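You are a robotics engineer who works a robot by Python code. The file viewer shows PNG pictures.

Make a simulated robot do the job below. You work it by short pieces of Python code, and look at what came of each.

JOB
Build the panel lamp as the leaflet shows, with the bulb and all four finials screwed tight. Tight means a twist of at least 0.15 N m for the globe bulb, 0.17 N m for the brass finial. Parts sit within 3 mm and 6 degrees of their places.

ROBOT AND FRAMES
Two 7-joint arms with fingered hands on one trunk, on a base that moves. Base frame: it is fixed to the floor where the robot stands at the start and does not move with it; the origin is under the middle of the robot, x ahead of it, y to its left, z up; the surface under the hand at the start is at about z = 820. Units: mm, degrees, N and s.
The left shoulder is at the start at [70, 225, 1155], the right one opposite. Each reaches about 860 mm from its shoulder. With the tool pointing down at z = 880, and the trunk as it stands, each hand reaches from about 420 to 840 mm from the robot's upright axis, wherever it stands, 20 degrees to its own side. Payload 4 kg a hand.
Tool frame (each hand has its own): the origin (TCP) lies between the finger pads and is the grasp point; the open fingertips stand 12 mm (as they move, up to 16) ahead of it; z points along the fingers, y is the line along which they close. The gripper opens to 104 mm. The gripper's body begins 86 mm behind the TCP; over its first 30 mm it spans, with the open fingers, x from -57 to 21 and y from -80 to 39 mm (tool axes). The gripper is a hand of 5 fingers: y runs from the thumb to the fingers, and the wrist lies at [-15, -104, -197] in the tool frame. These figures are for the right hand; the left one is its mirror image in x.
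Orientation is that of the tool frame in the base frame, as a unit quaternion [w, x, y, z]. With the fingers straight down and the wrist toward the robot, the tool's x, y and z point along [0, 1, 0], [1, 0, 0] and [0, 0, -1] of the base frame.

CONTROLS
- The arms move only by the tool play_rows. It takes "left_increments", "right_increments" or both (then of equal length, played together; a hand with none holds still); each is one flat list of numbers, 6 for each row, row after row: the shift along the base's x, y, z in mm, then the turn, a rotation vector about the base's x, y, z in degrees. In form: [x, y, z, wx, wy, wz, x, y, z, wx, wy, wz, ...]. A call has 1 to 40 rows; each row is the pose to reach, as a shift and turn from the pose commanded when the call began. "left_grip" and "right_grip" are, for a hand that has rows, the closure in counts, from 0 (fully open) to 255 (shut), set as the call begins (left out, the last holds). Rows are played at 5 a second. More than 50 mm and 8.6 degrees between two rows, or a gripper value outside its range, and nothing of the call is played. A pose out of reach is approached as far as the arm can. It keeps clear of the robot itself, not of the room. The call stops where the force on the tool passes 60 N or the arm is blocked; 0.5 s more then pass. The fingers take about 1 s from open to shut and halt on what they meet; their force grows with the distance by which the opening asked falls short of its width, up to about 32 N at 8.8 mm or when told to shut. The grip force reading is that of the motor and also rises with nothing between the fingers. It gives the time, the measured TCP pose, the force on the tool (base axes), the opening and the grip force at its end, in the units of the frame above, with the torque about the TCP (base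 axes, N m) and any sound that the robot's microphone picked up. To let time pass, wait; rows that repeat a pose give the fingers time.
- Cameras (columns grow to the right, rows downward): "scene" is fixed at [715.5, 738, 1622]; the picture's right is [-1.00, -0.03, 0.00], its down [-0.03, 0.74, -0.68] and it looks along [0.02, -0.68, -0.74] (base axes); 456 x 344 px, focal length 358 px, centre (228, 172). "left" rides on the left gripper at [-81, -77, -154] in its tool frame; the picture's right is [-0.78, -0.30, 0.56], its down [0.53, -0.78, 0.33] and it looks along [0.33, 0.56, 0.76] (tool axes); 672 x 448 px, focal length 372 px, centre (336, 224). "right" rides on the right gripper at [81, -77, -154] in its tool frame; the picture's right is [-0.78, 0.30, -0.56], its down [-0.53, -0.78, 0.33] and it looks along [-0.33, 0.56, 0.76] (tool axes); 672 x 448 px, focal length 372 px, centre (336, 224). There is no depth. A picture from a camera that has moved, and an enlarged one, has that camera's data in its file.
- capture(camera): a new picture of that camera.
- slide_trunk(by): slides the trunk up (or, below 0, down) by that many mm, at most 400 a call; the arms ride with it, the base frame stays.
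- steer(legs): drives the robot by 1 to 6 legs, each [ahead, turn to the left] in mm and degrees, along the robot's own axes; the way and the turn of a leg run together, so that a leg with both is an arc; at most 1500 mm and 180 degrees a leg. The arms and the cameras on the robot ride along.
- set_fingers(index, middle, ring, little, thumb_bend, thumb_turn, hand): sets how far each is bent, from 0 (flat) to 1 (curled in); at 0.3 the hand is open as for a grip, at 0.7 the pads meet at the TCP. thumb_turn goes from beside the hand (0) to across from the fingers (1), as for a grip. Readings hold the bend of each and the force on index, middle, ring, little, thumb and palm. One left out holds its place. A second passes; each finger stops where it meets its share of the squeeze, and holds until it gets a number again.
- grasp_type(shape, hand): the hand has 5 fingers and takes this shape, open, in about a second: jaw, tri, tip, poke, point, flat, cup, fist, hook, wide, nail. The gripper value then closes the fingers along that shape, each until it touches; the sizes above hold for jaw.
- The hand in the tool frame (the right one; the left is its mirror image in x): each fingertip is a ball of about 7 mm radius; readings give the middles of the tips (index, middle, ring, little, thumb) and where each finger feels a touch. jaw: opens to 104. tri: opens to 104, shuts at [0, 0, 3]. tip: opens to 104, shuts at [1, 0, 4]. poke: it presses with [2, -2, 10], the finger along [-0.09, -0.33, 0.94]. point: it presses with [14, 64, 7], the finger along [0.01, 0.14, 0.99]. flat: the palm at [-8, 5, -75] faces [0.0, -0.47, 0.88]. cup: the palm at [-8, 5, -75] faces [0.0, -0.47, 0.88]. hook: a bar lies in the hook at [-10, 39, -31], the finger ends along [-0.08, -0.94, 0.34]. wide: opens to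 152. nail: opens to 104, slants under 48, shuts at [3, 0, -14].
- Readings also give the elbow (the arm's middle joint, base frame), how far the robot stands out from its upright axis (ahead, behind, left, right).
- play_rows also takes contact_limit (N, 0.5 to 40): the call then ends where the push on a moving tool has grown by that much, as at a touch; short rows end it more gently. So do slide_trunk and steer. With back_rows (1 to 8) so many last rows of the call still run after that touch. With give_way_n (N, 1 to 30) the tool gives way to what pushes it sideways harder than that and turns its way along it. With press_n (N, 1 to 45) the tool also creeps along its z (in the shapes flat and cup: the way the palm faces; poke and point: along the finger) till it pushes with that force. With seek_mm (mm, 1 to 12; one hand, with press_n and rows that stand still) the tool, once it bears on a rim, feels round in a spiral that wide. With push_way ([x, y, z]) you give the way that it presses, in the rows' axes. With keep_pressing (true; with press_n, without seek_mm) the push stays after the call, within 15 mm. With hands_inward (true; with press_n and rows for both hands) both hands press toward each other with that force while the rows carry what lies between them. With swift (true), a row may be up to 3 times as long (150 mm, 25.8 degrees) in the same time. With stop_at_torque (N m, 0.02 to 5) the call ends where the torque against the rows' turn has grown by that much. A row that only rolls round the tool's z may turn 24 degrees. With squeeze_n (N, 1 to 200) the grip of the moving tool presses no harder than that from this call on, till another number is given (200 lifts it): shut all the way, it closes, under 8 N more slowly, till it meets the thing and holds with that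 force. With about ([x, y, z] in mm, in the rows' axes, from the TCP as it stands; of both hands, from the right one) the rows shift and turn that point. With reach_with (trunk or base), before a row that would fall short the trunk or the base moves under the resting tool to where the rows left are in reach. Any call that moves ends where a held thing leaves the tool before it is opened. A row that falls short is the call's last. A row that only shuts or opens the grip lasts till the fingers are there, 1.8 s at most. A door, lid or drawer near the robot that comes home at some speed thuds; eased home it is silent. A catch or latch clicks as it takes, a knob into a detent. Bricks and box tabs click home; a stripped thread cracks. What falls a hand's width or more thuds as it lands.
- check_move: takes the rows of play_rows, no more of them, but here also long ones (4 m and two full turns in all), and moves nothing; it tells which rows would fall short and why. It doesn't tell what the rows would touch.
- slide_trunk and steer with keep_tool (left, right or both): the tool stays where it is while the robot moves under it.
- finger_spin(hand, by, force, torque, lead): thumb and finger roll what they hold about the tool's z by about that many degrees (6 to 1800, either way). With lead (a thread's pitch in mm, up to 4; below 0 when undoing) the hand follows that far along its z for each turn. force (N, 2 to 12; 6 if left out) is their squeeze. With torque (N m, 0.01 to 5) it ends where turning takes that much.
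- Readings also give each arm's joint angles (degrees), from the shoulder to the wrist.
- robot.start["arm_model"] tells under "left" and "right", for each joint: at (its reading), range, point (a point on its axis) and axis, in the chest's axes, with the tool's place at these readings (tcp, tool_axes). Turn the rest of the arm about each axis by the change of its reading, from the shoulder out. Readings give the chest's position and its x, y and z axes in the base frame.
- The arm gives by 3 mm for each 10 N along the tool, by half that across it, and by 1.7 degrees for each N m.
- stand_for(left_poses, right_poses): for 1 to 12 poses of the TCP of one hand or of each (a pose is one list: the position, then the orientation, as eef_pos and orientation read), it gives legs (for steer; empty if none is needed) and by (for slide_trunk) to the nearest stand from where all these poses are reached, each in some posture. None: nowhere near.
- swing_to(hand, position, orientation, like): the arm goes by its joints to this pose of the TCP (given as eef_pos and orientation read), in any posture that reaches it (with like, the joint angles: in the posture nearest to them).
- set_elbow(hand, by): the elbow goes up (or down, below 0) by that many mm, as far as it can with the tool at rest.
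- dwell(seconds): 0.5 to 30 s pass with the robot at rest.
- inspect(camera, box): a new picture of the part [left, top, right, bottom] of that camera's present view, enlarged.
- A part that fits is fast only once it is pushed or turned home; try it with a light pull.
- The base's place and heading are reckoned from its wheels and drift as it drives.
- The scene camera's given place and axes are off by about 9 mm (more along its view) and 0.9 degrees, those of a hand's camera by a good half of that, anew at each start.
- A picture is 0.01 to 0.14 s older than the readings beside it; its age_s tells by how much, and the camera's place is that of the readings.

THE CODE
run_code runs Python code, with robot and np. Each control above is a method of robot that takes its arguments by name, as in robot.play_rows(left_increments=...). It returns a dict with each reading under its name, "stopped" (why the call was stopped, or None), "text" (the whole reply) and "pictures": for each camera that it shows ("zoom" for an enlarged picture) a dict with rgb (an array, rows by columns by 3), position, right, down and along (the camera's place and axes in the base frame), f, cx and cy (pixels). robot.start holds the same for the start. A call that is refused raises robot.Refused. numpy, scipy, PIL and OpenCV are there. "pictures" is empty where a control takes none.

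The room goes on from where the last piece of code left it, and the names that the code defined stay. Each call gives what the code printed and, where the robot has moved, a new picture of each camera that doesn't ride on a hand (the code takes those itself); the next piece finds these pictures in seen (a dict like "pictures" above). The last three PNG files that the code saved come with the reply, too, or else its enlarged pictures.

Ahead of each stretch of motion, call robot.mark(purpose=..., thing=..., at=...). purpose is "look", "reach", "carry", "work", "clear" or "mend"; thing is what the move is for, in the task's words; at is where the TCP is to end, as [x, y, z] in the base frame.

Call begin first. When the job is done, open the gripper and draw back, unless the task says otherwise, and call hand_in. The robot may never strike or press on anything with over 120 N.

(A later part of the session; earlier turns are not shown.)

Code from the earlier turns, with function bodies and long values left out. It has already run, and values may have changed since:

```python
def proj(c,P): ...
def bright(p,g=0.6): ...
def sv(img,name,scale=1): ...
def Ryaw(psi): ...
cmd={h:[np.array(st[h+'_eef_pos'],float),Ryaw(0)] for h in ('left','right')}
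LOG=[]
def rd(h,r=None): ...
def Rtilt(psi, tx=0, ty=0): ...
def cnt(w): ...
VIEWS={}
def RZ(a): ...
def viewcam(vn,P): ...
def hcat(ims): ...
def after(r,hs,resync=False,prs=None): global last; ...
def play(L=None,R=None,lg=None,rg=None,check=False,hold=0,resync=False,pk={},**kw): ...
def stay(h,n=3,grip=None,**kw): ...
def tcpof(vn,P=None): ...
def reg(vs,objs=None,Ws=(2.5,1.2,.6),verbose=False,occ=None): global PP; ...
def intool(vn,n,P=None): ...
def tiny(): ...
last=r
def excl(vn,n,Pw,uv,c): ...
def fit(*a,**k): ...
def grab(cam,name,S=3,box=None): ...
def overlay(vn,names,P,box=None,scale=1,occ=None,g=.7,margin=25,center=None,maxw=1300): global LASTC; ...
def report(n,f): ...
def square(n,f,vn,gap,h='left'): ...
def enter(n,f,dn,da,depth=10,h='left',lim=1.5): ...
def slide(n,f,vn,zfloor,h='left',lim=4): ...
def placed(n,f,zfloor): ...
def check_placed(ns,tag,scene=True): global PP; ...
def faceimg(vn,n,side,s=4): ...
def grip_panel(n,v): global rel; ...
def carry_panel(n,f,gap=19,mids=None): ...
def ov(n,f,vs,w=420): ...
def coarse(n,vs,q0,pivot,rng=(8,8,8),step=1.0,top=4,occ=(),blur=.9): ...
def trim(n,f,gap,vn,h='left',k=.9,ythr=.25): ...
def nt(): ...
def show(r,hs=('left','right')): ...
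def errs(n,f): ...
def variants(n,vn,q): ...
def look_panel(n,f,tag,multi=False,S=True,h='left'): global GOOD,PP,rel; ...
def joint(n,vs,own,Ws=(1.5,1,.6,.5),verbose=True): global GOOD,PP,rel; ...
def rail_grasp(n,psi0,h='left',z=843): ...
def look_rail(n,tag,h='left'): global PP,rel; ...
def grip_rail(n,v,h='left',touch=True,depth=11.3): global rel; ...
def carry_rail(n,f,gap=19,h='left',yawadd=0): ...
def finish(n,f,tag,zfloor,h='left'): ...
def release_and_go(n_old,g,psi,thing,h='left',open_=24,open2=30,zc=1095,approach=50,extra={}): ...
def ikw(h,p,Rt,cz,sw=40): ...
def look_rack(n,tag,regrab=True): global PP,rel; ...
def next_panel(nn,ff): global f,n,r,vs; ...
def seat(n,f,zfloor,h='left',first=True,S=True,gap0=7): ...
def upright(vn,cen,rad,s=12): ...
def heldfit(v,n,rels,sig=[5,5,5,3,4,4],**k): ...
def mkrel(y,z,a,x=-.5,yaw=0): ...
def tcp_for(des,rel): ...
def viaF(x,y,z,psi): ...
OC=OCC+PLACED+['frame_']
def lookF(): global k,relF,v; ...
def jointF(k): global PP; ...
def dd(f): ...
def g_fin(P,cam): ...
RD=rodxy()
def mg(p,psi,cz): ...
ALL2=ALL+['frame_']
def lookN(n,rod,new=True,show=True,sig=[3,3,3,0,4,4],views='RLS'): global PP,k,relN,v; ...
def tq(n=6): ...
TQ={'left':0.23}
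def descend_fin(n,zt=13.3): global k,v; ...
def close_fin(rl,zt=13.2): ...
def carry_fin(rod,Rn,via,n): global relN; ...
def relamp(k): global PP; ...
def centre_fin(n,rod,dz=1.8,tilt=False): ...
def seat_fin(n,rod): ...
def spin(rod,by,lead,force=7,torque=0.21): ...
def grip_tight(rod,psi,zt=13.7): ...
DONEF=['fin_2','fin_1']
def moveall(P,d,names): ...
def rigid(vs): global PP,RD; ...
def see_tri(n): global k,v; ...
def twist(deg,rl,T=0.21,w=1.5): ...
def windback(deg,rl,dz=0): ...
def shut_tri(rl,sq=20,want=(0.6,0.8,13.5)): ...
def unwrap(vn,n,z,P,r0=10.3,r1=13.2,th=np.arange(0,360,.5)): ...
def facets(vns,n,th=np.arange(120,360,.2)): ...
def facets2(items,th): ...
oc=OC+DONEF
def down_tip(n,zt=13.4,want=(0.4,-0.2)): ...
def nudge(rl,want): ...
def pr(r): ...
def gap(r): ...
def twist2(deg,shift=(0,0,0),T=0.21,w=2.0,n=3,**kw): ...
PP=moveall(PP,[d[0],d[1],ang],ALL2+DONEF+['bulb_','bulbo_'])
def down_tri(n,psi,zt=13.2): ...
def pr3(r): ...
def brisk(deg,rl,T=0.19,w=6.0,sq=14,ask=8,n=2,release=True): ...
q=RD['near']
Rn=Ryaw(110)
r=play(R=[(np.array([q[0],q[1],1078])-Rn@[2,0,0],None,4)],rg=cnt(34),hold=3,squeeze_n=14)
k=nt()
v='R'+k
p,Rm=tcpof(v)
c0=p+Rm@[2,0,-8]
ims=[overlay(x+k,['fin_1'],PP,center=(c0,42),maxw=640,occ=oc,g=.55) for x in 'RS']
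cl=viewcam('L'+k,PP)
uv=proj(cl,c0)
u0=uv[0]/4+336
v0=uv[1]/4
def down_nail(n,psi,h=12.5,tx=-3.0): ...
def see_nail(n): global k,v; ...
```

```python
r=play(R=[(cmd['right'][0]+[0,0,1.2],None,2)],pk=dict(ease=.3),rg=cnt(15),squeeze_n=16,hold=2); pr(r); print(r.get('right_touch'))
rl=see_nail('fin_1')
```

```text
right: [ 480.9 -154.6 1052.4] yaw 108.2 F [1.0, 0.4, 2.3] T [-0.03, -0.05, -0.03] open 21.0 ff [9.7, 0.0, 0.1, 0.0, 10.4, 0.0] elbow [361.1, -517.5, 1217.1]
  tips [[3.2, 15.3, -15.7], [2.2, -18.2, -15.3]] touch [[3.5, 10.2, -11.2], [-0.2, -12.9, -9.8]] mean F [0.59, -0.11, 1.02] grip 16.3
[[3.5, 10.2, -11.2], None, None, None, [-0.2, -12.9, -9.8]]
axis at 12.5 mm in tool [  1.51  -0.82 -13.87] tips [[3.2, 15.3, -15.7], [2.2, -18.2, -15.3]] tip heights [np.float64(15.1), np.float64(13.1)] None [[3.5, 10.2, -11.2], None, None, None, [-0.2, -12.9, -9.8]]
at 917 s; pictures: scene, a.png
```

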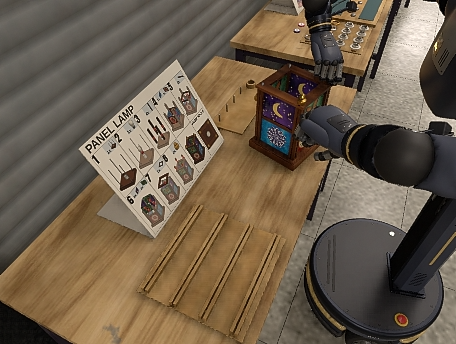

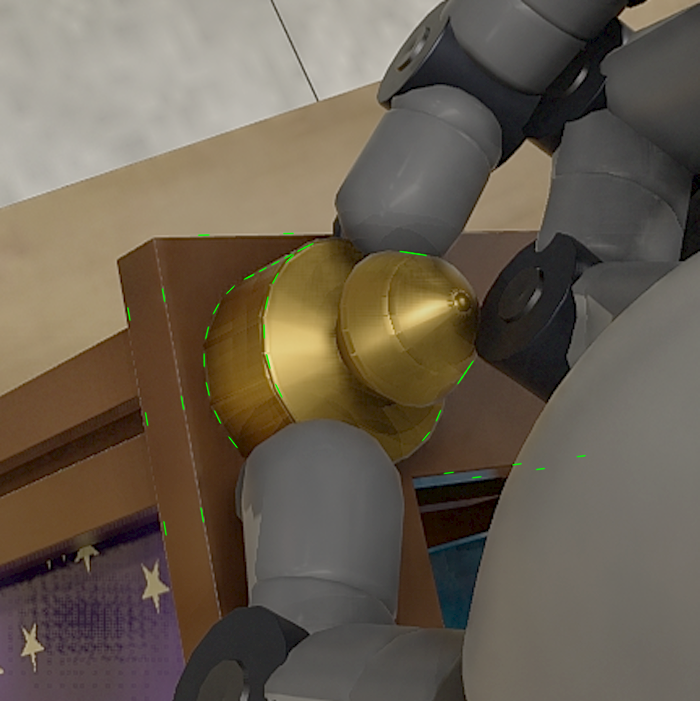

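```python
def repose(n,Rn,rl,want,h=12.5):
    p0,R0=cmd['right']; A=p0+R0@rl      # where the axis point is, in commanded coordinates
    return A-Rn@np.array(want),Rn
pn,Rn=repose('fin_1',Rtilt(108,1.0),rl,(2.5,-1.2,-15.6)); print(pn-cmd['right'][0])
r=play(R=[(cmd['right'][0],None,2),(pn,Rn,1.5)],pk=dict(w=2,ease=.5),rg=cnt(29),hold=1)
r=stay('right',2,grip=cnt(14),squeeze_n=20); pr(r); print(r.get('right_touch'))
rl=see_nail('fin_1')
```

```text
[ 1.13 -0.28 -1.81]
right: [ 483.2 -155.4 1049.4] yaw 108.3 F [-0.8, 0.1, 1.0] T [0.02, -0.02, 0.02] open 28.4 ff [0.0, 0.0, 0.1, 0.1, 0.0, 0.0] elbow [366.5, -511.1, 1222.6]
right: [ 484.  -155.2 1050.4] yaw 107.9 F [2.4, -1.0, 0.9] T [-0.03, 0.02, -0.08] open 17.7 ff [17.3, 0.0, 0.0, 0.0, 17.2, 0.0] elbow [368.6, -512.0, 1223.1]
  tips [[4.5, 15.9, -14.8], [2.9, -16.8, -15.4]] touch [[6.6, 10.8, -10.7], [2.8, -11.5, -10.7]] mean F [0.79, -0.34, 0.73] grip 17.1
[[6.6, 10.8, -10.7], None, None, None, [2.8, -11.5, -10.7]]
axis at 12.5 mm in tool [  5.02  -0.23 -15.12] tips [[4.5, 15.9, -14.8], [2.9, -16.8, -15.4]] tip heights [np.float64(11.8), np.float64(13.1)] None [[6.6, 10.8, -10.7], None, None, None, [2.8, -11.5, -10.7]]
at 919 s; pictures: scene, a.png
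```

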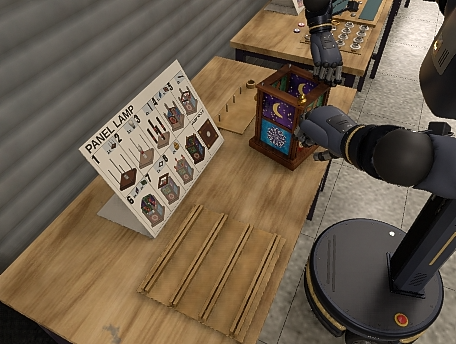

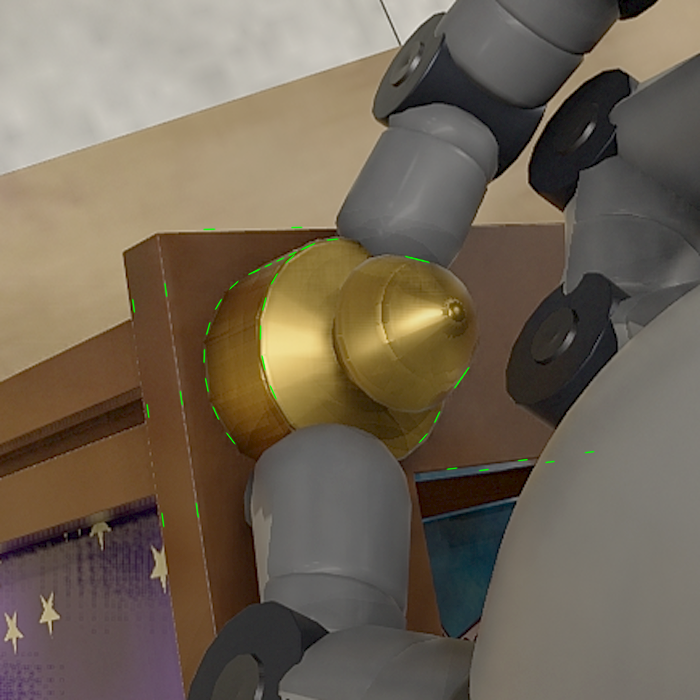

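```python
def twistN(deg,rl,T=0.2,w=2.5,n=3,shift=(0,0,0),**kw):
    p0,R0=cmd['right']; ax=p0+R0@rl; WP=[]
    p0=p0+R0@np.array(shift,float)
    for a in np.linspace(0,deg,6)[1:]:
        Rz=RZ(-a); WP.append((ax+Rz@(p0-ax),Rz@R0))
    r=play(R=WP,pk=dict(w=w,ease=.6),stop_at_torque=T,**kw); print(r['stopped']); pr(r)
    def tz(x):
        Rm=rd('right',x)[1]; d=Rm@rl/1000; F=np.array(x['right_contact_force']); return round(x['right_wrist_torque'][2]-np.cross(d,F)[2],3)
    TT=[tz(r)]
    for i in range(n):
        if np.linalg.norm(last['right_contact_force'][:2])>6: break
        x=robot.dwell(seconds=.5); after(x,['right']); pr(x); TT.append(tz(x))
    print('twist',TT,np.mean(TT).round(3)); return r,TT
robot.mark(purpose='work',thing='brass finial',at=[484,-155,1050.4])
v0=v
r,TT=twistN(35,rl,shift=(.7,0,0),contact_limit=6)
rl=see_nail('fin_1')
sv(facets2([(v0,'fin_1',PP),(v,'fin_1',PP)],np.arange(90,330,.2)),'b.png')
```

```text
right: [ 486.  -158.1 1051.2] yaw 84.5 F [3.5, -0.4, 1.4] T [-0.02, 0.03, 0.12] open 17.4 ff [11.9, 0.1, 0.1, 0.0, 16.3, 0.0] elbow [342.2, -529.4, 1233.3]
   t 923.2 STOP stopped in row 12 (right hand): the torque grew by the amount asked; the commanded pose is 
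stopped in row 12 (right hand): the torque grew by the amount asked; the commanded pose is now the measured one
  tips [[3.7, 16.6, -13.2], [0.5, -17.5, -14.7]] touch [[3.8, 13.0, -9.4], [5.5, -11.8, -8.9]] mean F None grip 13.7
right: [ 486.  -158.1 1051.2] yaw 84.5 F [3.0, -0.9, 0.9] T [-0.02, 0.04, 0.15] open 17.4 ff [11.8, 0.0, 0.0, 0.0, 14.3, 0.1] elbow [342.2, -529.4, 1233.3]
  tips [[3.7, 16.6, -13.2], [2.8, -16.9, -14.9]] touch [[3.5, 11.3, -9.7], [5.0, -11.5, -9.8]] mean F [4.0, -1.15, 1.18] grip 13.3
right: [ 485.9 -158.1 1051.3] yaw 84.4 F [3.3, -0.8, 1.8] T [-0.02, 0.07, 0.12] open 17.4 ff [12.4, 0.1, 0.0, 0.1, 14.5, 0.0] elbow [338.5, -530.8, 1230.0]
  tips [[3.7, 16.6, -13.2], [2.6, -16.4, -15.0]] touch [[1.9, 11.5, -10.5], [4.9, -11.3, -10.9]] mean F [4.02, -0.87, 1.24] grip 13.8
right: [ 485.9 -158.1 1051.3] yaw 84.4 F [3.6, -1.6, 0.9] T [-0.02, 0.04, 0.16] open 17.4 ff [12.3, 0.0, 0.1, 0.1, 14.5, 0.0] elbow [338.5, -530.8, 1230.0]
  tips [[3.7, 16.6, -13.2], [2.6, -16.4, -15.0]] touch [[3.1, 11.8, -9.8], [5.0, -11.9, -10.9]] mean F [3.35, -1.12, 0.99] grip 13.7
twist [np.float64(0.12), np.float64(0.147), np.float64(0.118), np.float64(0.154)] 0.135
axis at 12.5 mm in tool [  5.1   -0.2  -14.75] tips [[3.7, 16.6, -13.2], [2.6, -16.4, -15.0]] tip heights [np.float64(10.5), np.float64(13.1)] None [[3.1, 11.8, -9.8], None, None, None, [5.0, -11.9, -10.9]]
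at 925 s; pictures: scene, a.png, b.png
```

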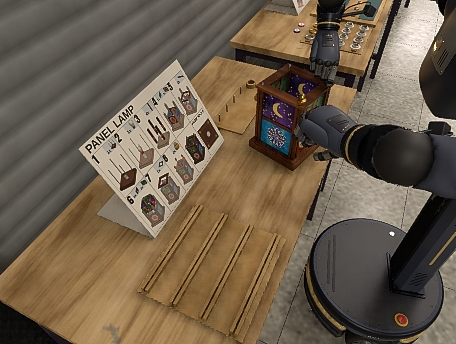

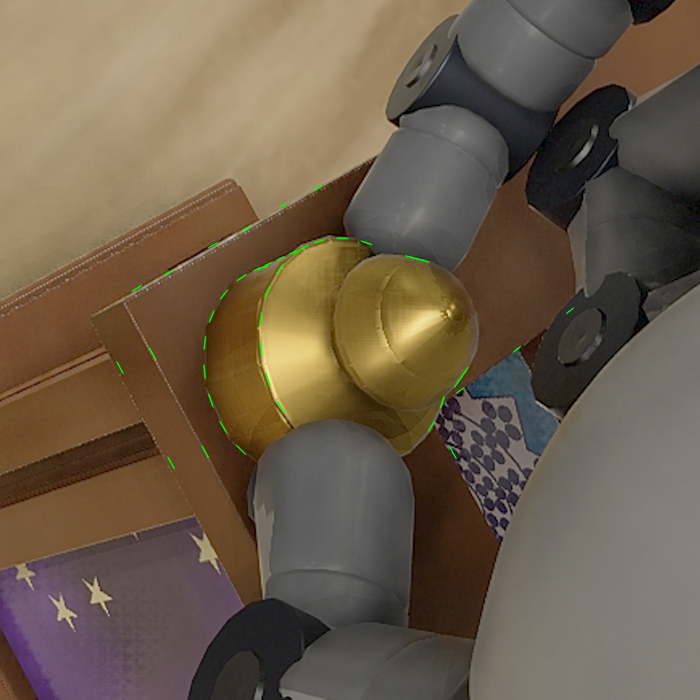

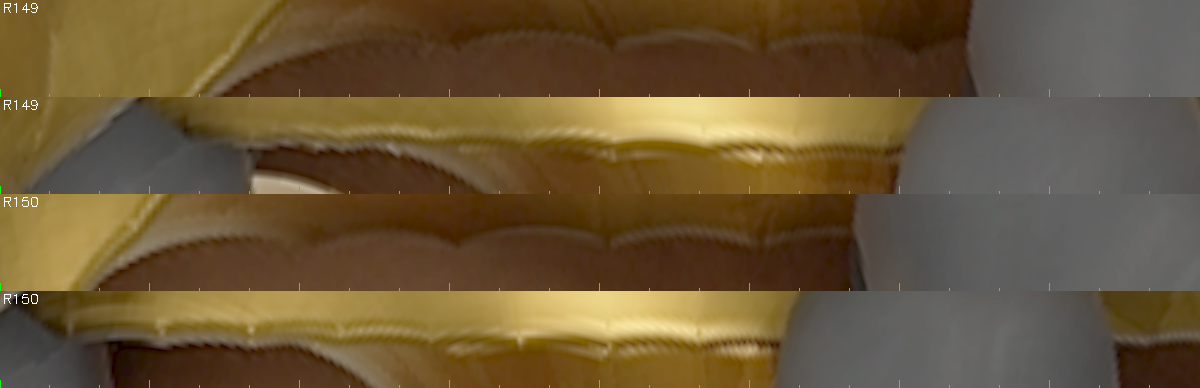

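```python
r=play(R=[(cmd['right'][0]+[1.0,-.3,0],None,2)],pk=dict(ease=.3),rg=cnt(8),squeeze_n=27,hold=2); pr(r)
if r['right_finger forces'][0]>14 and np.linalg.norm(r['right_contact_force'][:2])<5.5:
    v0=v
    r,TT=twistN(16,rl,T=0.1,w=1.5,contact_limit=5)
rl=see_nail('fin_1')
sv(facets2([(v0,'fin_1',PP),(v,'fin_1',PP)],np.arange(90,330,.2)),'b.png')
```

```text
right: [ 485.8 -158.1 1051.4] yaw 84.5 F [2.7, -0.7, 0.7] T [-0.04, 0.04, 0.2] open 17.3 ff [22.5, 0.1, 0.0, 0.0, 25.3, 0.0] elbow [341.0, -530.0, 1233.0]
  tips [[2.4, 16.0, -12.7], [3.9, -17.0, -14.2]] touch [[3.2, 11.5, -8.7], [5.9, -11.6, -9.8]] mean F [2.76, -0.72, 1.67] grip 27.1
right: [ 487.9 -158.4 1052.3] yaw 72.7 F [4.1, -2.3, 1.7] T [0.01, 0.07, 0.04] open 15.8 ff [21.2, 0.1, 0.0, 0.1, 24.2, 0.1] elbow [331.6, -535.8, 1233.4]
   t 927.9 STOP stopped in row 10 (right hand): the force on the tool changed by as much as was asked; the 
stopped in row 10 (right hand): the force on the tool changed by as much as was asked; the commanded pose now lies on the row's line, as far along as the tool got
  tips [[2.7, 15.5, -15.0], [4.0, -16.6, -14.3]] touch [[5.5, 11.0, -8.6], [7.1, -12.2, -8.3]] mean F None grip 26.8
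right: [ 487.7 -158.3 1052.5] yaw 72.2 F [5.9, -3.0, 3.8] T [0.0, 0.03, 0.02] open 15.4 ff [22.2, 0.0, 0.1, 0.0, 24.0, 0.0] elbow [331.3, -534.9, 1230.9]
  tips [[2.9, 15.6, -13.1], [4.0, -16.6, -14.3]] touch [[6.4, 11.2, -7.8], [6.9, -11.7, -8.2]] mean F [5.01, -2.41, 2.86] grip 27.1
twist [np.float64(0.036), np.float64(0.016)] 0.026
axis at 12.5 mm in tool [  8.04  -0.61 -13.1 ] tips [[2.9, 15.6, -13.1], [4.0, -16.6, -14.3]] tip heights [np.float64(12.1), np.float64(14.1)] None [[6.4, 11.2, -7.8], None, None, None, [6.9, -11.7, -8.2]]
at 928 s; pictures: scene, a.png, b.png
```

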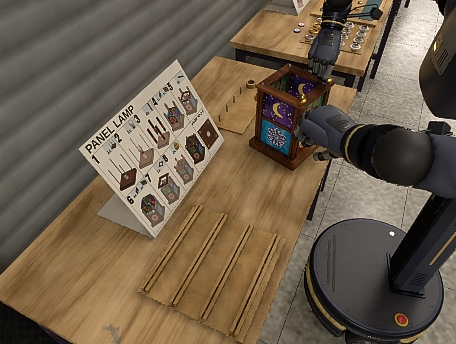

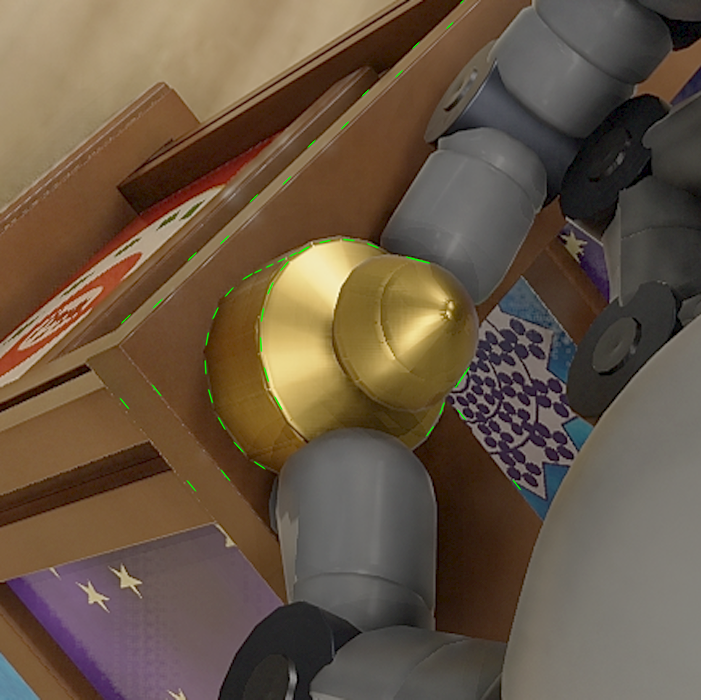

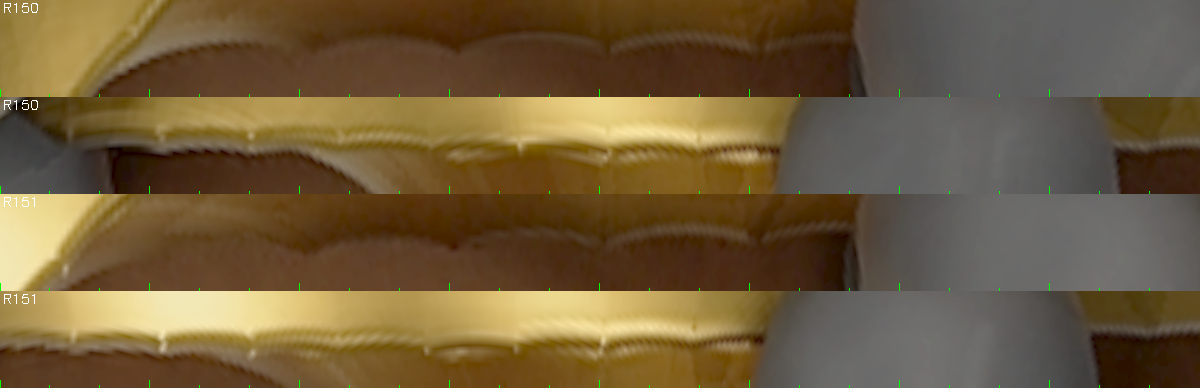

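```python
r=stay('right',1,grip=cnt(30))
rl=see_nail('fin_1')
pn,Rn=repose('fin_1',Rtilt(98,0.0),rl,(3.0,-0.6,-15.2)); print(pn-cmd['right'][0])
r=play(R=[(pn,Rn,1.5)],pk=dict(w=6,ease=1),hold=2)
k=nt(); grab('scene','S'+k,S=6,box=[228,30,372,180]); DONEF=['fin_2']; Pb=dict(PP); rigid('S'+k); DONEF=['fin_2','fin_1']; PP['fin_1'][:2]=RD['near'][:2]
rl=see_nail('fin_1')
```

```text
right: [ 487.5 -158.4 1052.8] yaw 72.1 F [0.3, -1.0, 0.2] T [-0.04, -0.01, 0.02] open 30.3 ff [0.1, 0.0, 0.0, 0.0, 0.1, 0.0] elbow [331.3, -534.9, 1230.9]
axis at 12.5 mm in tool [  7.87  -0.61 -13.02] tips [[1.6, 22.1, -14.4], [2.8, -23.3, -14.5]] tip heights [np.float64(13.3), np.float64(14.6)] None None
[-4.75  2.97 -2.17]
right: [ 480.7 -154.1 1049.5] yaw 97.1 F [1.9, 1.7, 2.1] T [-0.03, 0.02, 0.02] open 30.2 ff [0.1, 2.6, 0.0, 0.0, 0.1, 0.0] elbow [353.9, -521.5, 1223.5]
frame_ [-0.01  0.08  0.01]; lamp_ [-0.06 -0.09 -0.08]; post_1 [ 0.24 -0.76  0.  ]; post_2 [-0.27  0.24  0.  ]; post_3 [-0.5 -0.2  0. ]; post_4 [ 0.45 -0.3   0.  ]; fin_2 [0.22 0.26 0.  ]; 
-> [-0.02  0.01 -0.01]
frame_ [0.01 0.07 0.02]; lamp_ [-0.05 -0.11 -0.07]; post_1 [ 0.26 -0.76  0.  ]; post_2 [-0.24  0.34  0.  ]; post_3 [-0.48 -0.22  0.  ]; post_4 [ 0.49 -0.3   0.  ]; fin_2 [0.22 0.25 0.  ]; 
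-> [ 0.  0. -0.]
S153/frame_ 130/143 0.17
  frame_ [ 571.27 -146.55 1044.94   50.62   -0.01    0.05] +- [0.08 0.1  0.08]
[ 571.79 -146.99  850.93   50.77    0.01    0.06] {'far': array([ 663.54, -137.75, 1059.78]), 'left': array([ 562.74,  -55.46, 1059.89]), 'near': array([ 480.45, -156.26, 1059.96]), 'right': array([ 581.25, -238.55, 1059.85])}
axis at 12.5 mm in tool [  1.47  -2.43 -16.05] tips [[1.6, 22.1, -14.4], [2.8, -23.3, -14.5]] tip heights [np.float64(10.7), np.float64(11.1)] None [None, [-4.3, 0.2, -27.0], None, None, None]
at 933 s; pictures: scene, a.png
```

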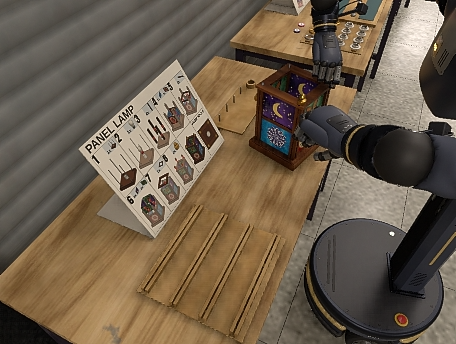

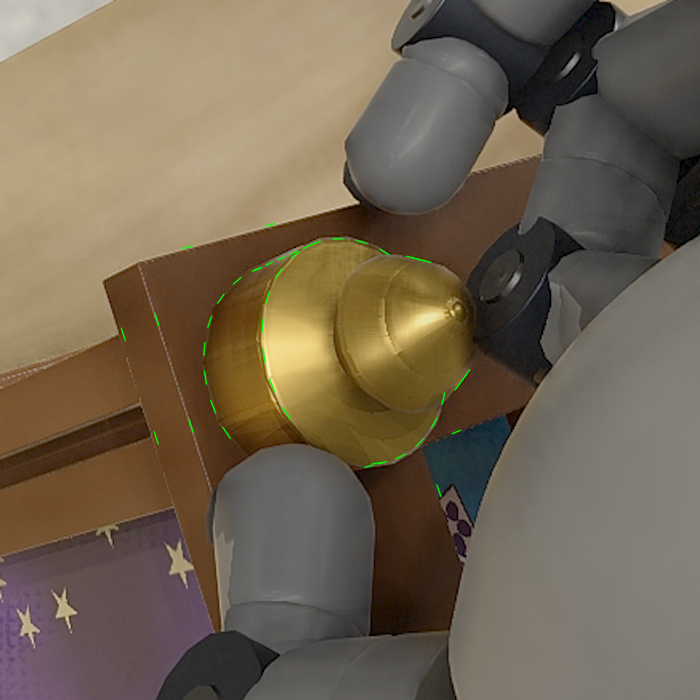

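```python
d=cmd['right'][1]@(rl-np.array([3.1,-.6,-15.0]))*0.75; print(d)
r=play(R=[(cmd['right'][0]+d,None,2)],pk=dict(ease=.3),hold=1)
rl=see_nail('fin_1')
if abs(rl[0]-3.2)<1.0:
    r=stay('right',2,grip=cnt(8),squeeze_n=27); pr(r); print(r.get('right_touch'))
    rl=see_nail('fin_1')
```

```text
[ 1.4  -1.19  0.79]
right: [ 482.4 -156.8 1049.8] yaw 97.1 F [0.4, -0.4, -0.2] T [-0.04, -0.01, -0.02] open 30.2 ff [0.0, 0.5, 0.1, 0.1, 0.0, 0.0] elbow [348.0, -521.9, 1223.5]
axis at 12.5 mm in tool [  2.65  -0.1  -15.71] tips [[1.6, 22.1, -14.4], [2.8, -23.3, -14.5]] tip heights [np.float64(11.0), np.float64(11.5)] None [None, [-3.2, 1.1, -27.0], None, None, None]
right: [ 480.5 -156.4 1050.3] yaw 97.2 F [-4.1, -3.0, 3.6] T [0.02, 0.01, 0.12] open 18.4 ff [22.1, 0.0, 0.0, 0.0, 24.4, 0.0] elbow [350.0, -522.5, 1225.3]
  tips [[3.1, 16.4, -14.0], [1.5, -16.7, -15.1]] touch [[-1.0, 11.3, -10.0], [-1.5, -11.8, -10.4]] mean F [-0.3, -1.3, 0.97] grip 27.2
[[-1.0, 11.3, -10.0], None, None, None, [-1.5, -11.8, -10.4]]
axis at 12.5 mm in tool [  0.74   0.16 -14.73] tips [[3.1, 16.4, -14.0], [1.5, -16.7, -15.1]] tip heights [np.float64(11.7), np.float64(13.0)] None [[-1.0, 11.3, -10.0], None, None, None, [-1.5, -11.8, -10.4]]
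at 935 s; pictures: scene, a.png
```

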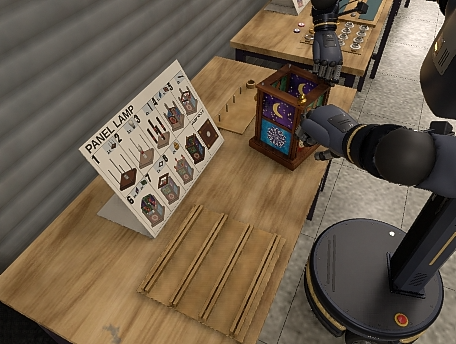

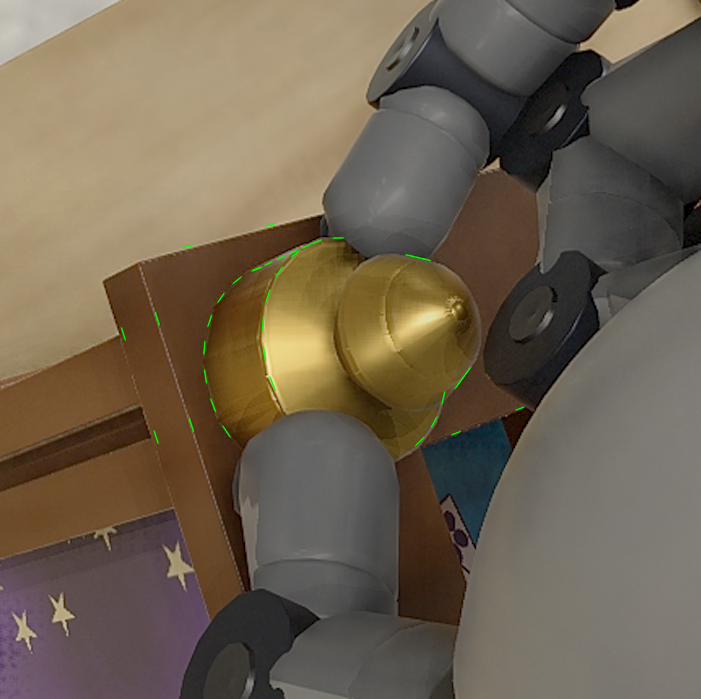

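```python
v0=v
r,TT=twistN(13,rl,T=0.1,w=1.2,shift=(-.8,0,0),n=4,contact_limit=5)
rl=see_nail('fin_1')
sv(facets2([(v0,'fin_1',PP),(v,'fin_1',PP)],np.arange(90,330,.2)),'b.png')
```

```text
right: [ 480.9 -156.3 1050.6] yaw 92.4 F [-2.2, -1.6, 1.3] T [-0.03, 0.02, 0.18] open 18.2 ff [22.4, 0.1, 0.1, 0.0, 23.4, 0.1] elbow [342.7, -530.2, 1227.2]
   t 936.9 STOP stopped in row 6 (right hand): the torque grew by the amount asked; the commanded pose is  
stopped in row 6 (right hand): the torque grew by the amount asked; the commanded pose is now the measured one
  tips [[3.4, 16.5, -14.0], [1.5, -16.7, -15.1]] touch [[-0.4, 10.4, -9.4], [1.2, -12.3, -10.8]] mean F None grip 26.9
right: [ 480.9 -156.3 1050.6] yaw 92.4 F [-2.0, -2.1, 1.2] T [0.02, -0.01, 0.2] open 18.2 ff [22.4, 0.0, 0.1, 0.1, 23.5, 0.1] elbow [342.7, -530.2, 1227.2]
  tips [[3.4, 16.5, -14.0], [1.5, -16.7, -15.1]] touch [[-0.3, 10.9, -8.9], [2.5, -12.1, -9.9]] mean F [-2.66, -0.93, 1.05] grip 26.6
right: [ 480.9 -156.3 1050.6] yaw 92.4 F [-2.1, -0.2, 1.3] T [0.01, 0.01, 0.2] open 18.2 ff [22.5, 0.0, 0.1, 0.1, 23.4, 0.1] elbow [342.7, -530.2, 1227.2]
  tips [[3.4, 16.5, -14.0], [1.5, -16.7, -15.1]] touch [[-0.7, 11.4, -9.4], [2.4, -12.1, -11.0]] mean F [-2.09, -1.05, 0.81] grip 26.6
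right: [ 480.9 -156.3 1050.6] yaw 92.4 F [-1.8, -1.0, 1.2] T [0.01, 0.01, 0.22] open 18.2 ff [22.5, 0.0, 0.0, 0.0, 23.5, 0.0] elbow [342.7, -530.2, 1227.2]
  tips [[3.4, 16.5, -14.0], [1.5, -16.7, -15.1]] touch [[0.3, 10.9, -8.8], [1.8, -12.0, -10.6]] mean F [-2.72, -1.1, 0.73] grip 27.1
right: [ 481.9 -156.1 1050.3] yaw 92.4 F [-1.6, -1.5, 0.4] T [-0.02, 0.01, 0.3] open 18.2 ff [22.5, 0.0, 0.0, 0.0, 23.9, 0.0] elbow [342.7, -530.2, 1227.2]
  tips [[3.4, 16.5, -14.0], [1.9, -16.7, -15.4]] touch [[-0.3, 11.4, -8.8], [2.4, -12.1, -9.9]] mean F [-1.83, -1.13, 1.17] grip 27.2
twist [np.float64(0.179), np.float64(0.198), np.float64(0.2), np.float64(0.219), np.float64(0.299)] 0.219
axis at 12.5 mm in tool [  1.57   0.13 -14.1 ] tips [[3.4, 16.5, -14.0], [1.9, -16.7, -15.4]] tip heights [np.float64(12.3), np.float64(13.9)] None [[-0.3, 11.4, -8.8], None, None, None, [2.4, -12.1, -9.9]]
at 939 s; pictures: scene, a.png, b.png
```

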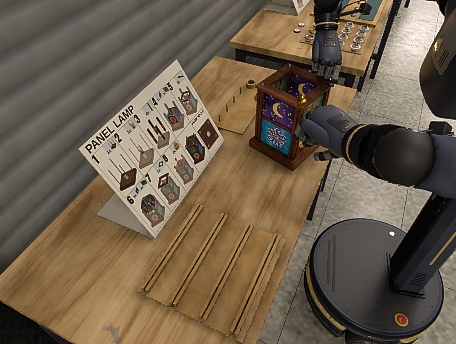

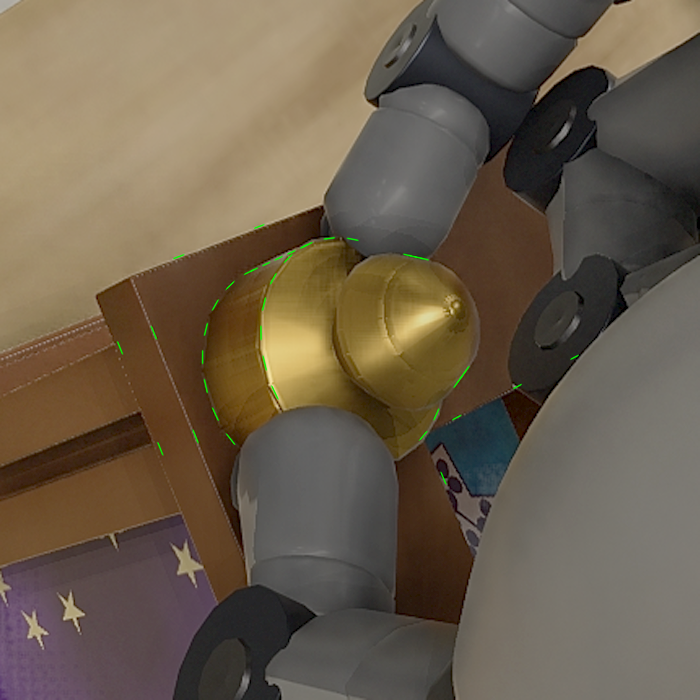

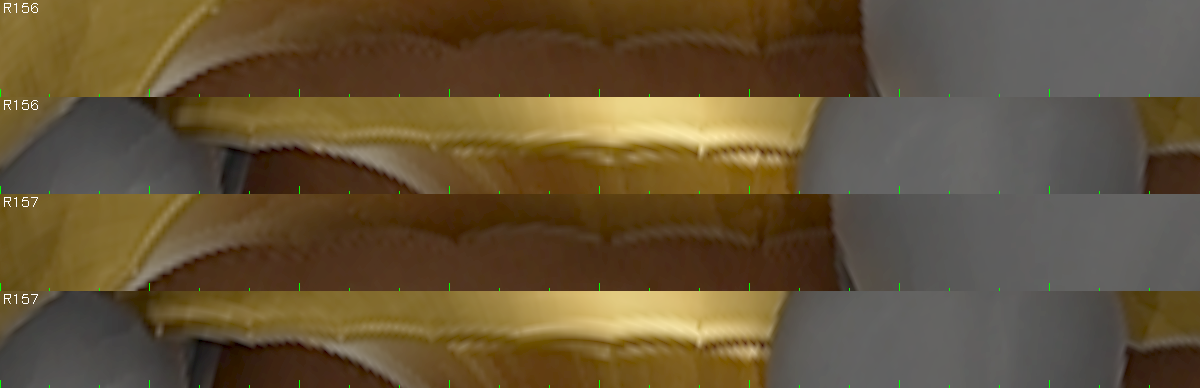

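```python
TQ['near']=0.22
robot.mark(purpose='clear',thing='brass finial',at=[480.5,-156.3,1085])
r=stay('right',1,grip=cnt(31),squeeze_n=27)
p,Rm=tcpof(v); cmd['right'][0]=p.copy(); p0=p.copy()
Rn=Rtilt(72,0); t=PP['fin_2'][:3]; tg=t+[0,0,12.5]-Rn@[3.3,-.5,-14.8]; print(tg)
WP=[(p0+[0,0,36],None,14),(tg+[0,0,36],Rn,30),(tg+[0,0,12],None,10)]
robot.mark(purpose='reach',thing='brass finial',at=list(np.round(tg,1)))
if play(R=WP,check=True):
    r=play(R=WP,hold=2,pk=dict(ease=1.6))
    rl=see_nail('fin_2')
    sv(facets2([(v,'fin_2',PP)],np.arange(90,330,.2)),'b.png')
```

```text
right: [ 482.4 -155.8 1049.8] yaw 92.1 F [0.5, 0.6, 0.3] T [-0.01, -0.02, 0.0] open 31.0 ff [0.1, 0.0, 0.0, 0.0, 0.0, 0.0] elbow [345.6, -526.1, 1224.2]
[ 566.03  -56.01 1050.05]
12 rows: ['every row is in reach']
right: [ 565.   -55.1 1060.9] yaw 71.7 F [0.1, 0.4, -0.6] T [-0.07, 0.01, -0.01] open 31.0 ff [0.0, 0.1, 0.0, 0.1, 0.0, 0.1] elbow [436.2, -445.9, 1225.2]
axis at 12.5 mm in tool [ 3.58 -1.77 -4.43] tips [[1.7, 22.2, -13.6], [2.1, -23.0, -15.3]] tip heights [np.float64(21.6), np.float64(23.4)] None None
at 943 s; pictures: scene, a.png, b.png
```

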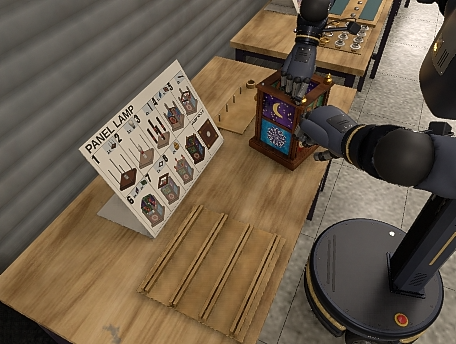

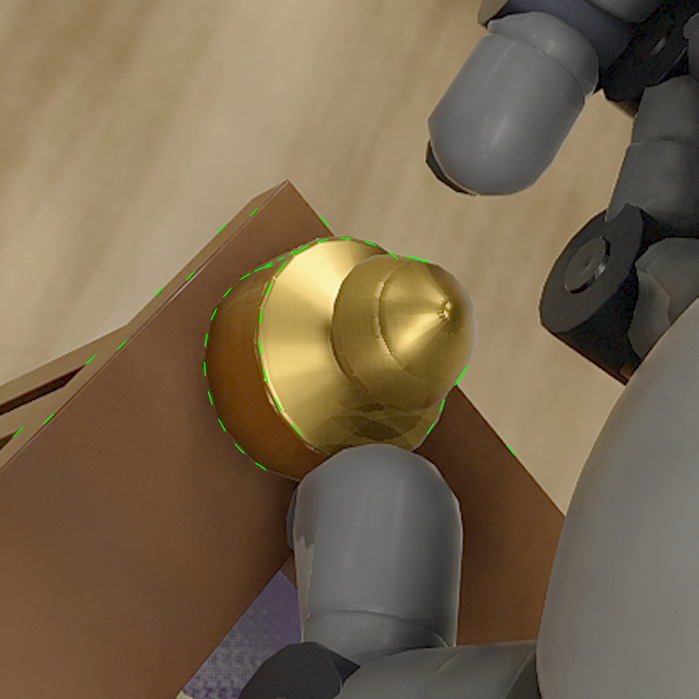

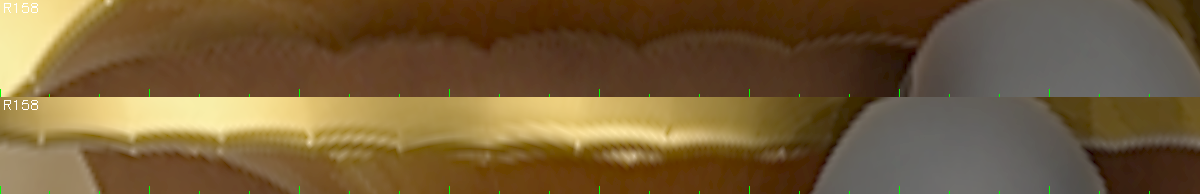

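```python
robot.mark(purpose='reach',thing='brass finial',at=[565.0,-56.0,1051.0])
d=cmd['right'][1]@(rl-np.array([3.1,-0.6,-15.0]))
d[:2]*=0.85
r=play(R=[(cmd['right'][0]+d,None,3)],hold=2,contact_limit=2.5,pk=dict(ease=1.2))
rl=see_nail('fin_2')
```

```text
right: [ 565.3  -56.  1051.4] yaw 71.7 F [0.7, 0.2, -0.2] T [0.03, -0.01, 0.0] open 31.0 ff [0.1, 0.0, 0.0, 0.1, 0.0, 0.1] elbow [433.9, -448.8, 1218.3]
axis at 12.5 mm in tool [  3.54  -1.14 -15.29] tips [[1.7, 22.2, -13.6], [2.1, -23.0, -15.3]] tip heights [np.float64(10.8), np.float64(12.5)] None None
at 945 s; pictures: scene, a.png
```

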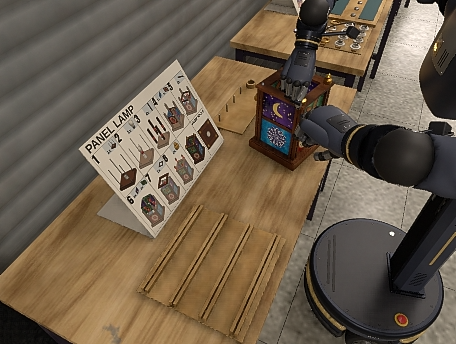

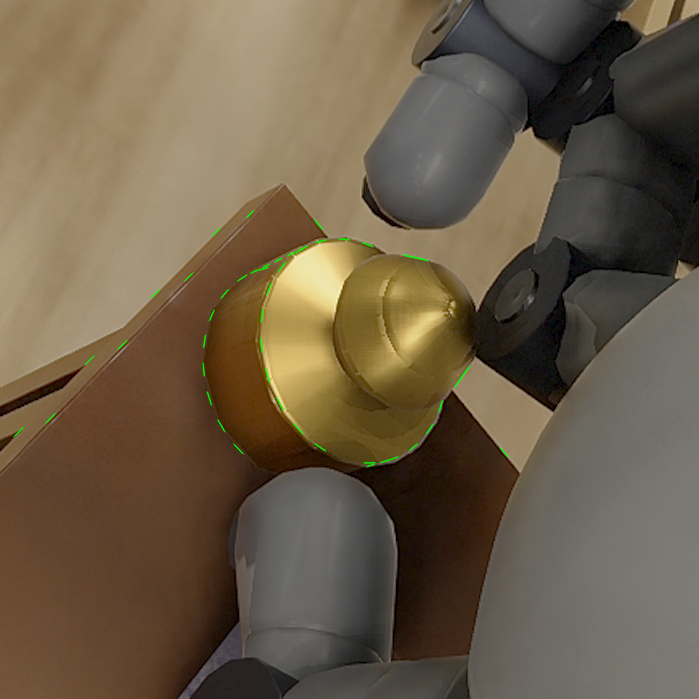

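```python
robot.mark(purpose='work',thing='brass finial',at=[565.3,-56.0,1051.4])
r=stay('right',2,grip=cnt(8),squeeze_n=27); pr(r)
x=robot.dwell(seconds=.5); after(x,['right']); pr(x)
```

```text
right: [ 566.2  -58.1 1051.5] yaw 71.4 F [2.8, -3.1, 4.2] T [0.05, 0.03, -0.06] open 18.9 ff [21.1, 0.1, 0.0, 0.1, 23.1, 0.1] elbow [432.4, -448.9, 1221.3]
  tips [[6.6, 15.5, -13.7], [2.8, -16.3, -14.6]] touch [[4.5, 11.9, -10.5], [3.8, -10.3, -10.0]] mean F [0.42, -2.44, 1.52] grip 28.0
right: [ 566.1  -58.1 1051.7] yaw 71.4 F [1.7, -3.0, 3.7] T [0.03, 0.04, -0.07] open 17.7 ff [21.2, 0.0, 0.0, 0.0, 23.7, 0.1] elbow [432.4, -448.9, 1221.3]
  tips [[6.6, 15.5, -13.7], [2.8, -16.3, -14.6]] touch [[5.3, 12.4, -9.8], [3.8, -11.3, -9.9]] mean F [2.43, -3.21, 3.93] grip 27.1
at 946 s; pictures: scene
```

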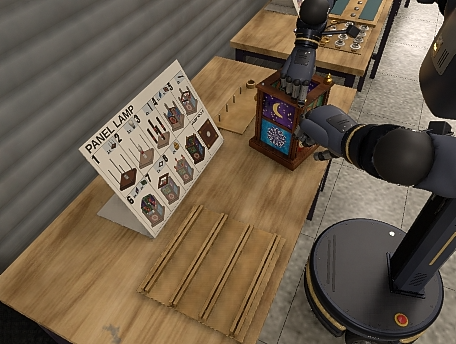

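```python
rl2=np.array([4.0,0.3,-15.0])
r,TT=twistN(13,rl2,T=0.26,w=1.2,n=4,contact_limit=5)
```

```text
right: [ 566.   -57.9 1051.3] yaw 58.8 F [2.8, -4.1, 5.1] T [0.09, 0.03, 0.17] open 17.6 ff [22.5, 0.0, 0.0, 0.0, 26.1, 0.1] elbow [429.4, -453.9, 1220.7]
None
  tips [[7.8, 16.2, -13.7], [4.6, -15.8, -15.1]] touch [[7.6, 10.6, -9.1], [5.9, -11.0, -8.9]] mean F None grip 27.3
right: [ 565.9  -58.  1051.3] yaw 58.5 F [3.0, -4.8, 5.6] T [0.06, 0.09, 0.16] open 17.6 ff [22.6, 0.0, 0.0, 0.1, 26.2, 0.0] elbow [429.4, -453.9, 1220.7]
  tips [[7.8, 16.2, -13.7], [4.6, -15.8, -15.1]] touch [[7.9, 10.1, -9.3], [6.4, -9.9, -8.8]] mean F [2.58, -4.44, 5.2] grip 27.2
right: [ 565.9  -58.  1051.3] yaw 58.5 F [3.3, -5.0, 4.7] T [0.03, 0.05, 0.13] open 17.6 ff [22.6, 0.0, 0.0, 0.1, 26.2, 0.0] elbow [429.4, -453.9, 1220.7]
  tips [[7.8, 16.2, -13.7], [4.6, -15.8, -15.1]] touch [[8.2, 11.8, -8.8], [6.4, -11.4, -8.7]] mean F [2.67, -4.75, 5.07] grip 26.6
right: [ 565.9  -58.  1051.3] yaw 58.5 F [2.0, -4.3, 4.7] T [0.06, 0.1, 0.14] open 17.6 ff [22.5, 0.0, 0.1, 0.0, 26.1, 0.1] elbow [429.4, -453.9, 1220.7]
  tips [[7.8, 16.2, -13.7], [4.6, -15.8, -15.1]] touch [[8.7, 11.4, -8.9], [6.1, -10.9, -8.4]] mean F [2.23, -4.81, 5.06] grip 27.4
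right: [ 565.9  -58.  1051.3] yaw 58.5 F [2.0, -4.4, 4.7] T [0.04, 0.07, 0.18] open 17.6 ff [22.5, 0.0, 0.1, 0.1, 26.2, 0.0] elbow [429.4, -453.9, 1220.7]
  tips [[7.8, 16.2, -13.7], [4.6, -15.8, -15.1]] touch [[8.5, 11.5, -8.3], [6.3, -10.9, -8.5]] mean F [3.28, -4.94, 4.65] grip 26.8
twist [np.float64(0.163), np.float64(0.151), np.float64(0.121), np.float64(0.131), np.float64(0.17)] 0.147
at 952 s; pictures: scene
```

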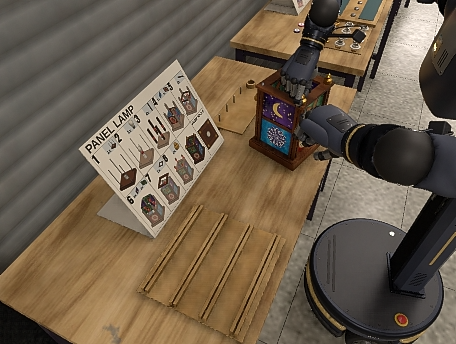

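```python
vprev=v
k=nt(); v='R'+k; grab('right',v); oc=OC+DONEF
reg([v],ALL2+DONEF,occ=oc,Ws=(4,2.5,1.2,.6))
im=facets2([(vprev,'fin_2',PP),(v,'fin_2',PP)],np.arange(90,330,.2))
sv(im,'a.png')
sv(overlay(v,['fin_2','frame_'],PP,center=(PP['fin_2'][:3]+[0,0,10],36),maxw=700,occ=oc,g=.55),'b.png')
```

```text
at 952 s; pictures: a.png, b.png
```

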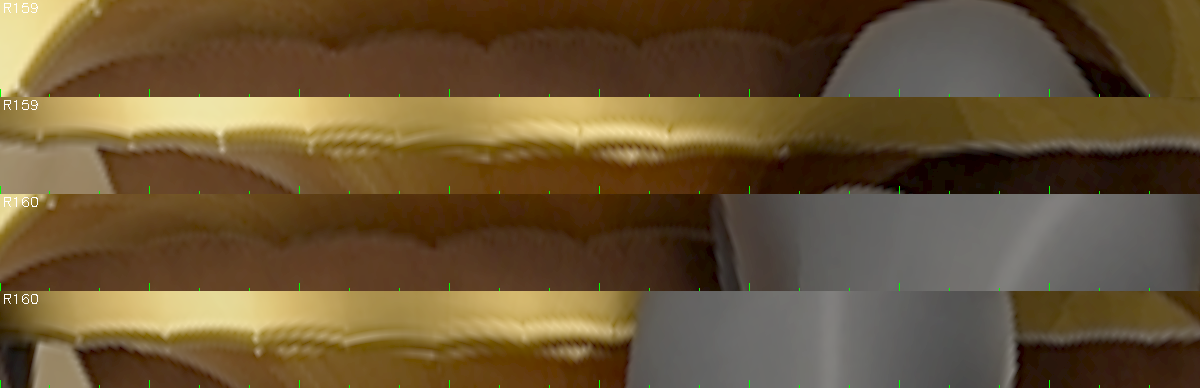

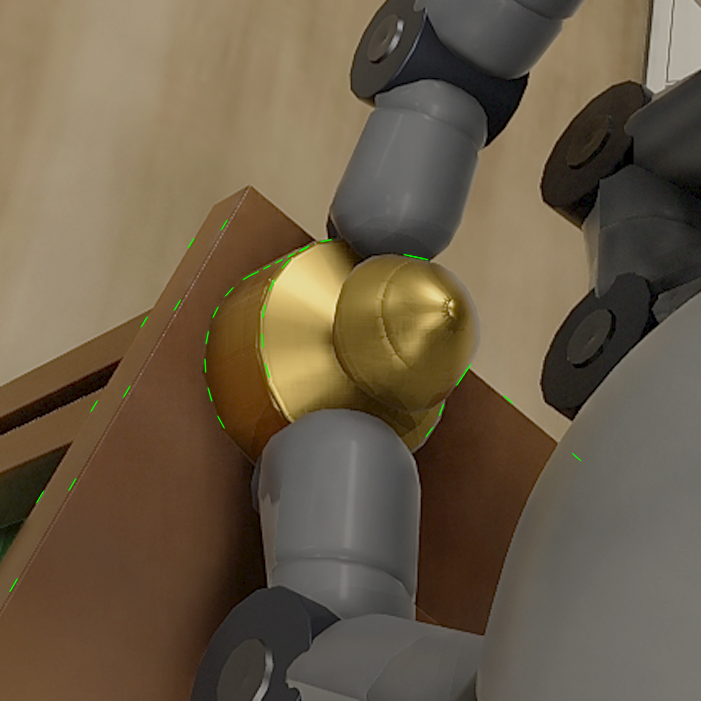

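```python
rl2=np.array([5.5,0.3,-15.0])
r,TT=twistN(14,rl2,T=0.12,w=1.2,n=3,shift=(-0.7,-0.4,-0.3),contact_limit=5)
```

```text
right: [ 565.4  -60.7 1052.4] yaw 45.0 F [3.9, -1.9, 2.9] T [0.0, 0.03, 0.12] open 17.7 ff [23.9, 0.0, 0.0, 0.0, 23.7, 0.1] elbow [430.2, -446.6, 1213.6]
None
  tips [[7.8, 16.2, -13.7], [5.4, -16.1, -14.5]] touch [[7.6, 10.6, -9.2], [6.9, -11.2, -9.8]] mean F None grip 26.7
right: [ 565.4  -60.7 1052.4] yaw 44.8 F [3.2, -1.6, 3.9] T [0.01, 0.07, 0.11] open 17.7 ff [23.9, 0.0, 0.1, 0.1, 23.7, 0.0] elbow [430.2, -446.6, 1213.6]
  tips [[7.8, 16.2, -13.7], [5.4, -16.1, -14.5]] touch [[8.4, 11.0, -9.0], [7.2, -11.0, -9.3]] mean F [2.65, -2.15, 2.76] grip 26.6
right: [ 565.4  -60.7 1052.4] yaw 44.8 F [3.3, -2.0, 2.9] T [0.04, 0.03, 0.15] open 17.7 ff [24.0, 0.0, 0.0, 0.0, 23.7, 0.1] elbow [430.2, -446.6, 1213.6]
  tips [[7.8, 16.2, -13.7], [5.4, -16.1, -14.5]] touch [[7.8, 10.8, -8.7], [7.6, -11.3, -8.6]] mean F [3.13, -1.81, 2.75] grip 26.8
right: [ 565.4  -60.7 1052.4] yaw 44.8 F [4.2, -1.5, 3.4] T [0.02, 0.02, 0.15] open 17.7 ff [23.9, 0.1, 0.0, 0.0, 23.8, 0.1] elbow [430.2, -446.6, 1213.6]
  tips [[7.8, 16.2, -13.7], [5.4, -16.1, -14.5]] touch [[8.2, 11.1, -9.7], [7.3, -11.4, -9.3]] mean F [3.4, -2.12, 3.01] grip 27.0
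twist [np.float64(0.129), np.float64(0.117), np.float64(0.156), np.float64(0.161)] 0.141
at 956 s; pictures: scene
```

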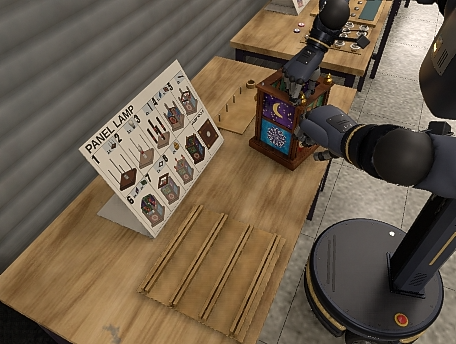

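```python
vprev=v
k=nt(); v='R'+k; grab('right',v); oc=OC+DONEF
reg([v],ALL2+DONEF,occ=oc,Ws=(4,2.5,1.2,.6)); print(PP['v_'+v].round(2),PP['v_'+vprev].round(2))
im=facets2([('R159','fin_2',PP),(vprev,'fin_2',PP),(v,'fin_2',PP)],np.arange(60,300,.2))
sv(im,'a.png')
sv(overlay(v,['fin_2','frame_'],PP,center=(PP['fin_2'][:3]+[0,0,10],36),maxw=700,occ=oc,g=.55),'b.png')
p,Rm=tcpof(v); print(Rm.T@(PP['fin_2'][:3]+[0,0,12.5]-p))
```

```text
[ 0.5  -0.14 -0.27 -0.09 -0.05  0.03] [-0.09 -0.58  1.01 -0.    0.02 -0.05]
[  5.29   0.48 -12.43]
at 956 s; pictures: a.png, b.png
```

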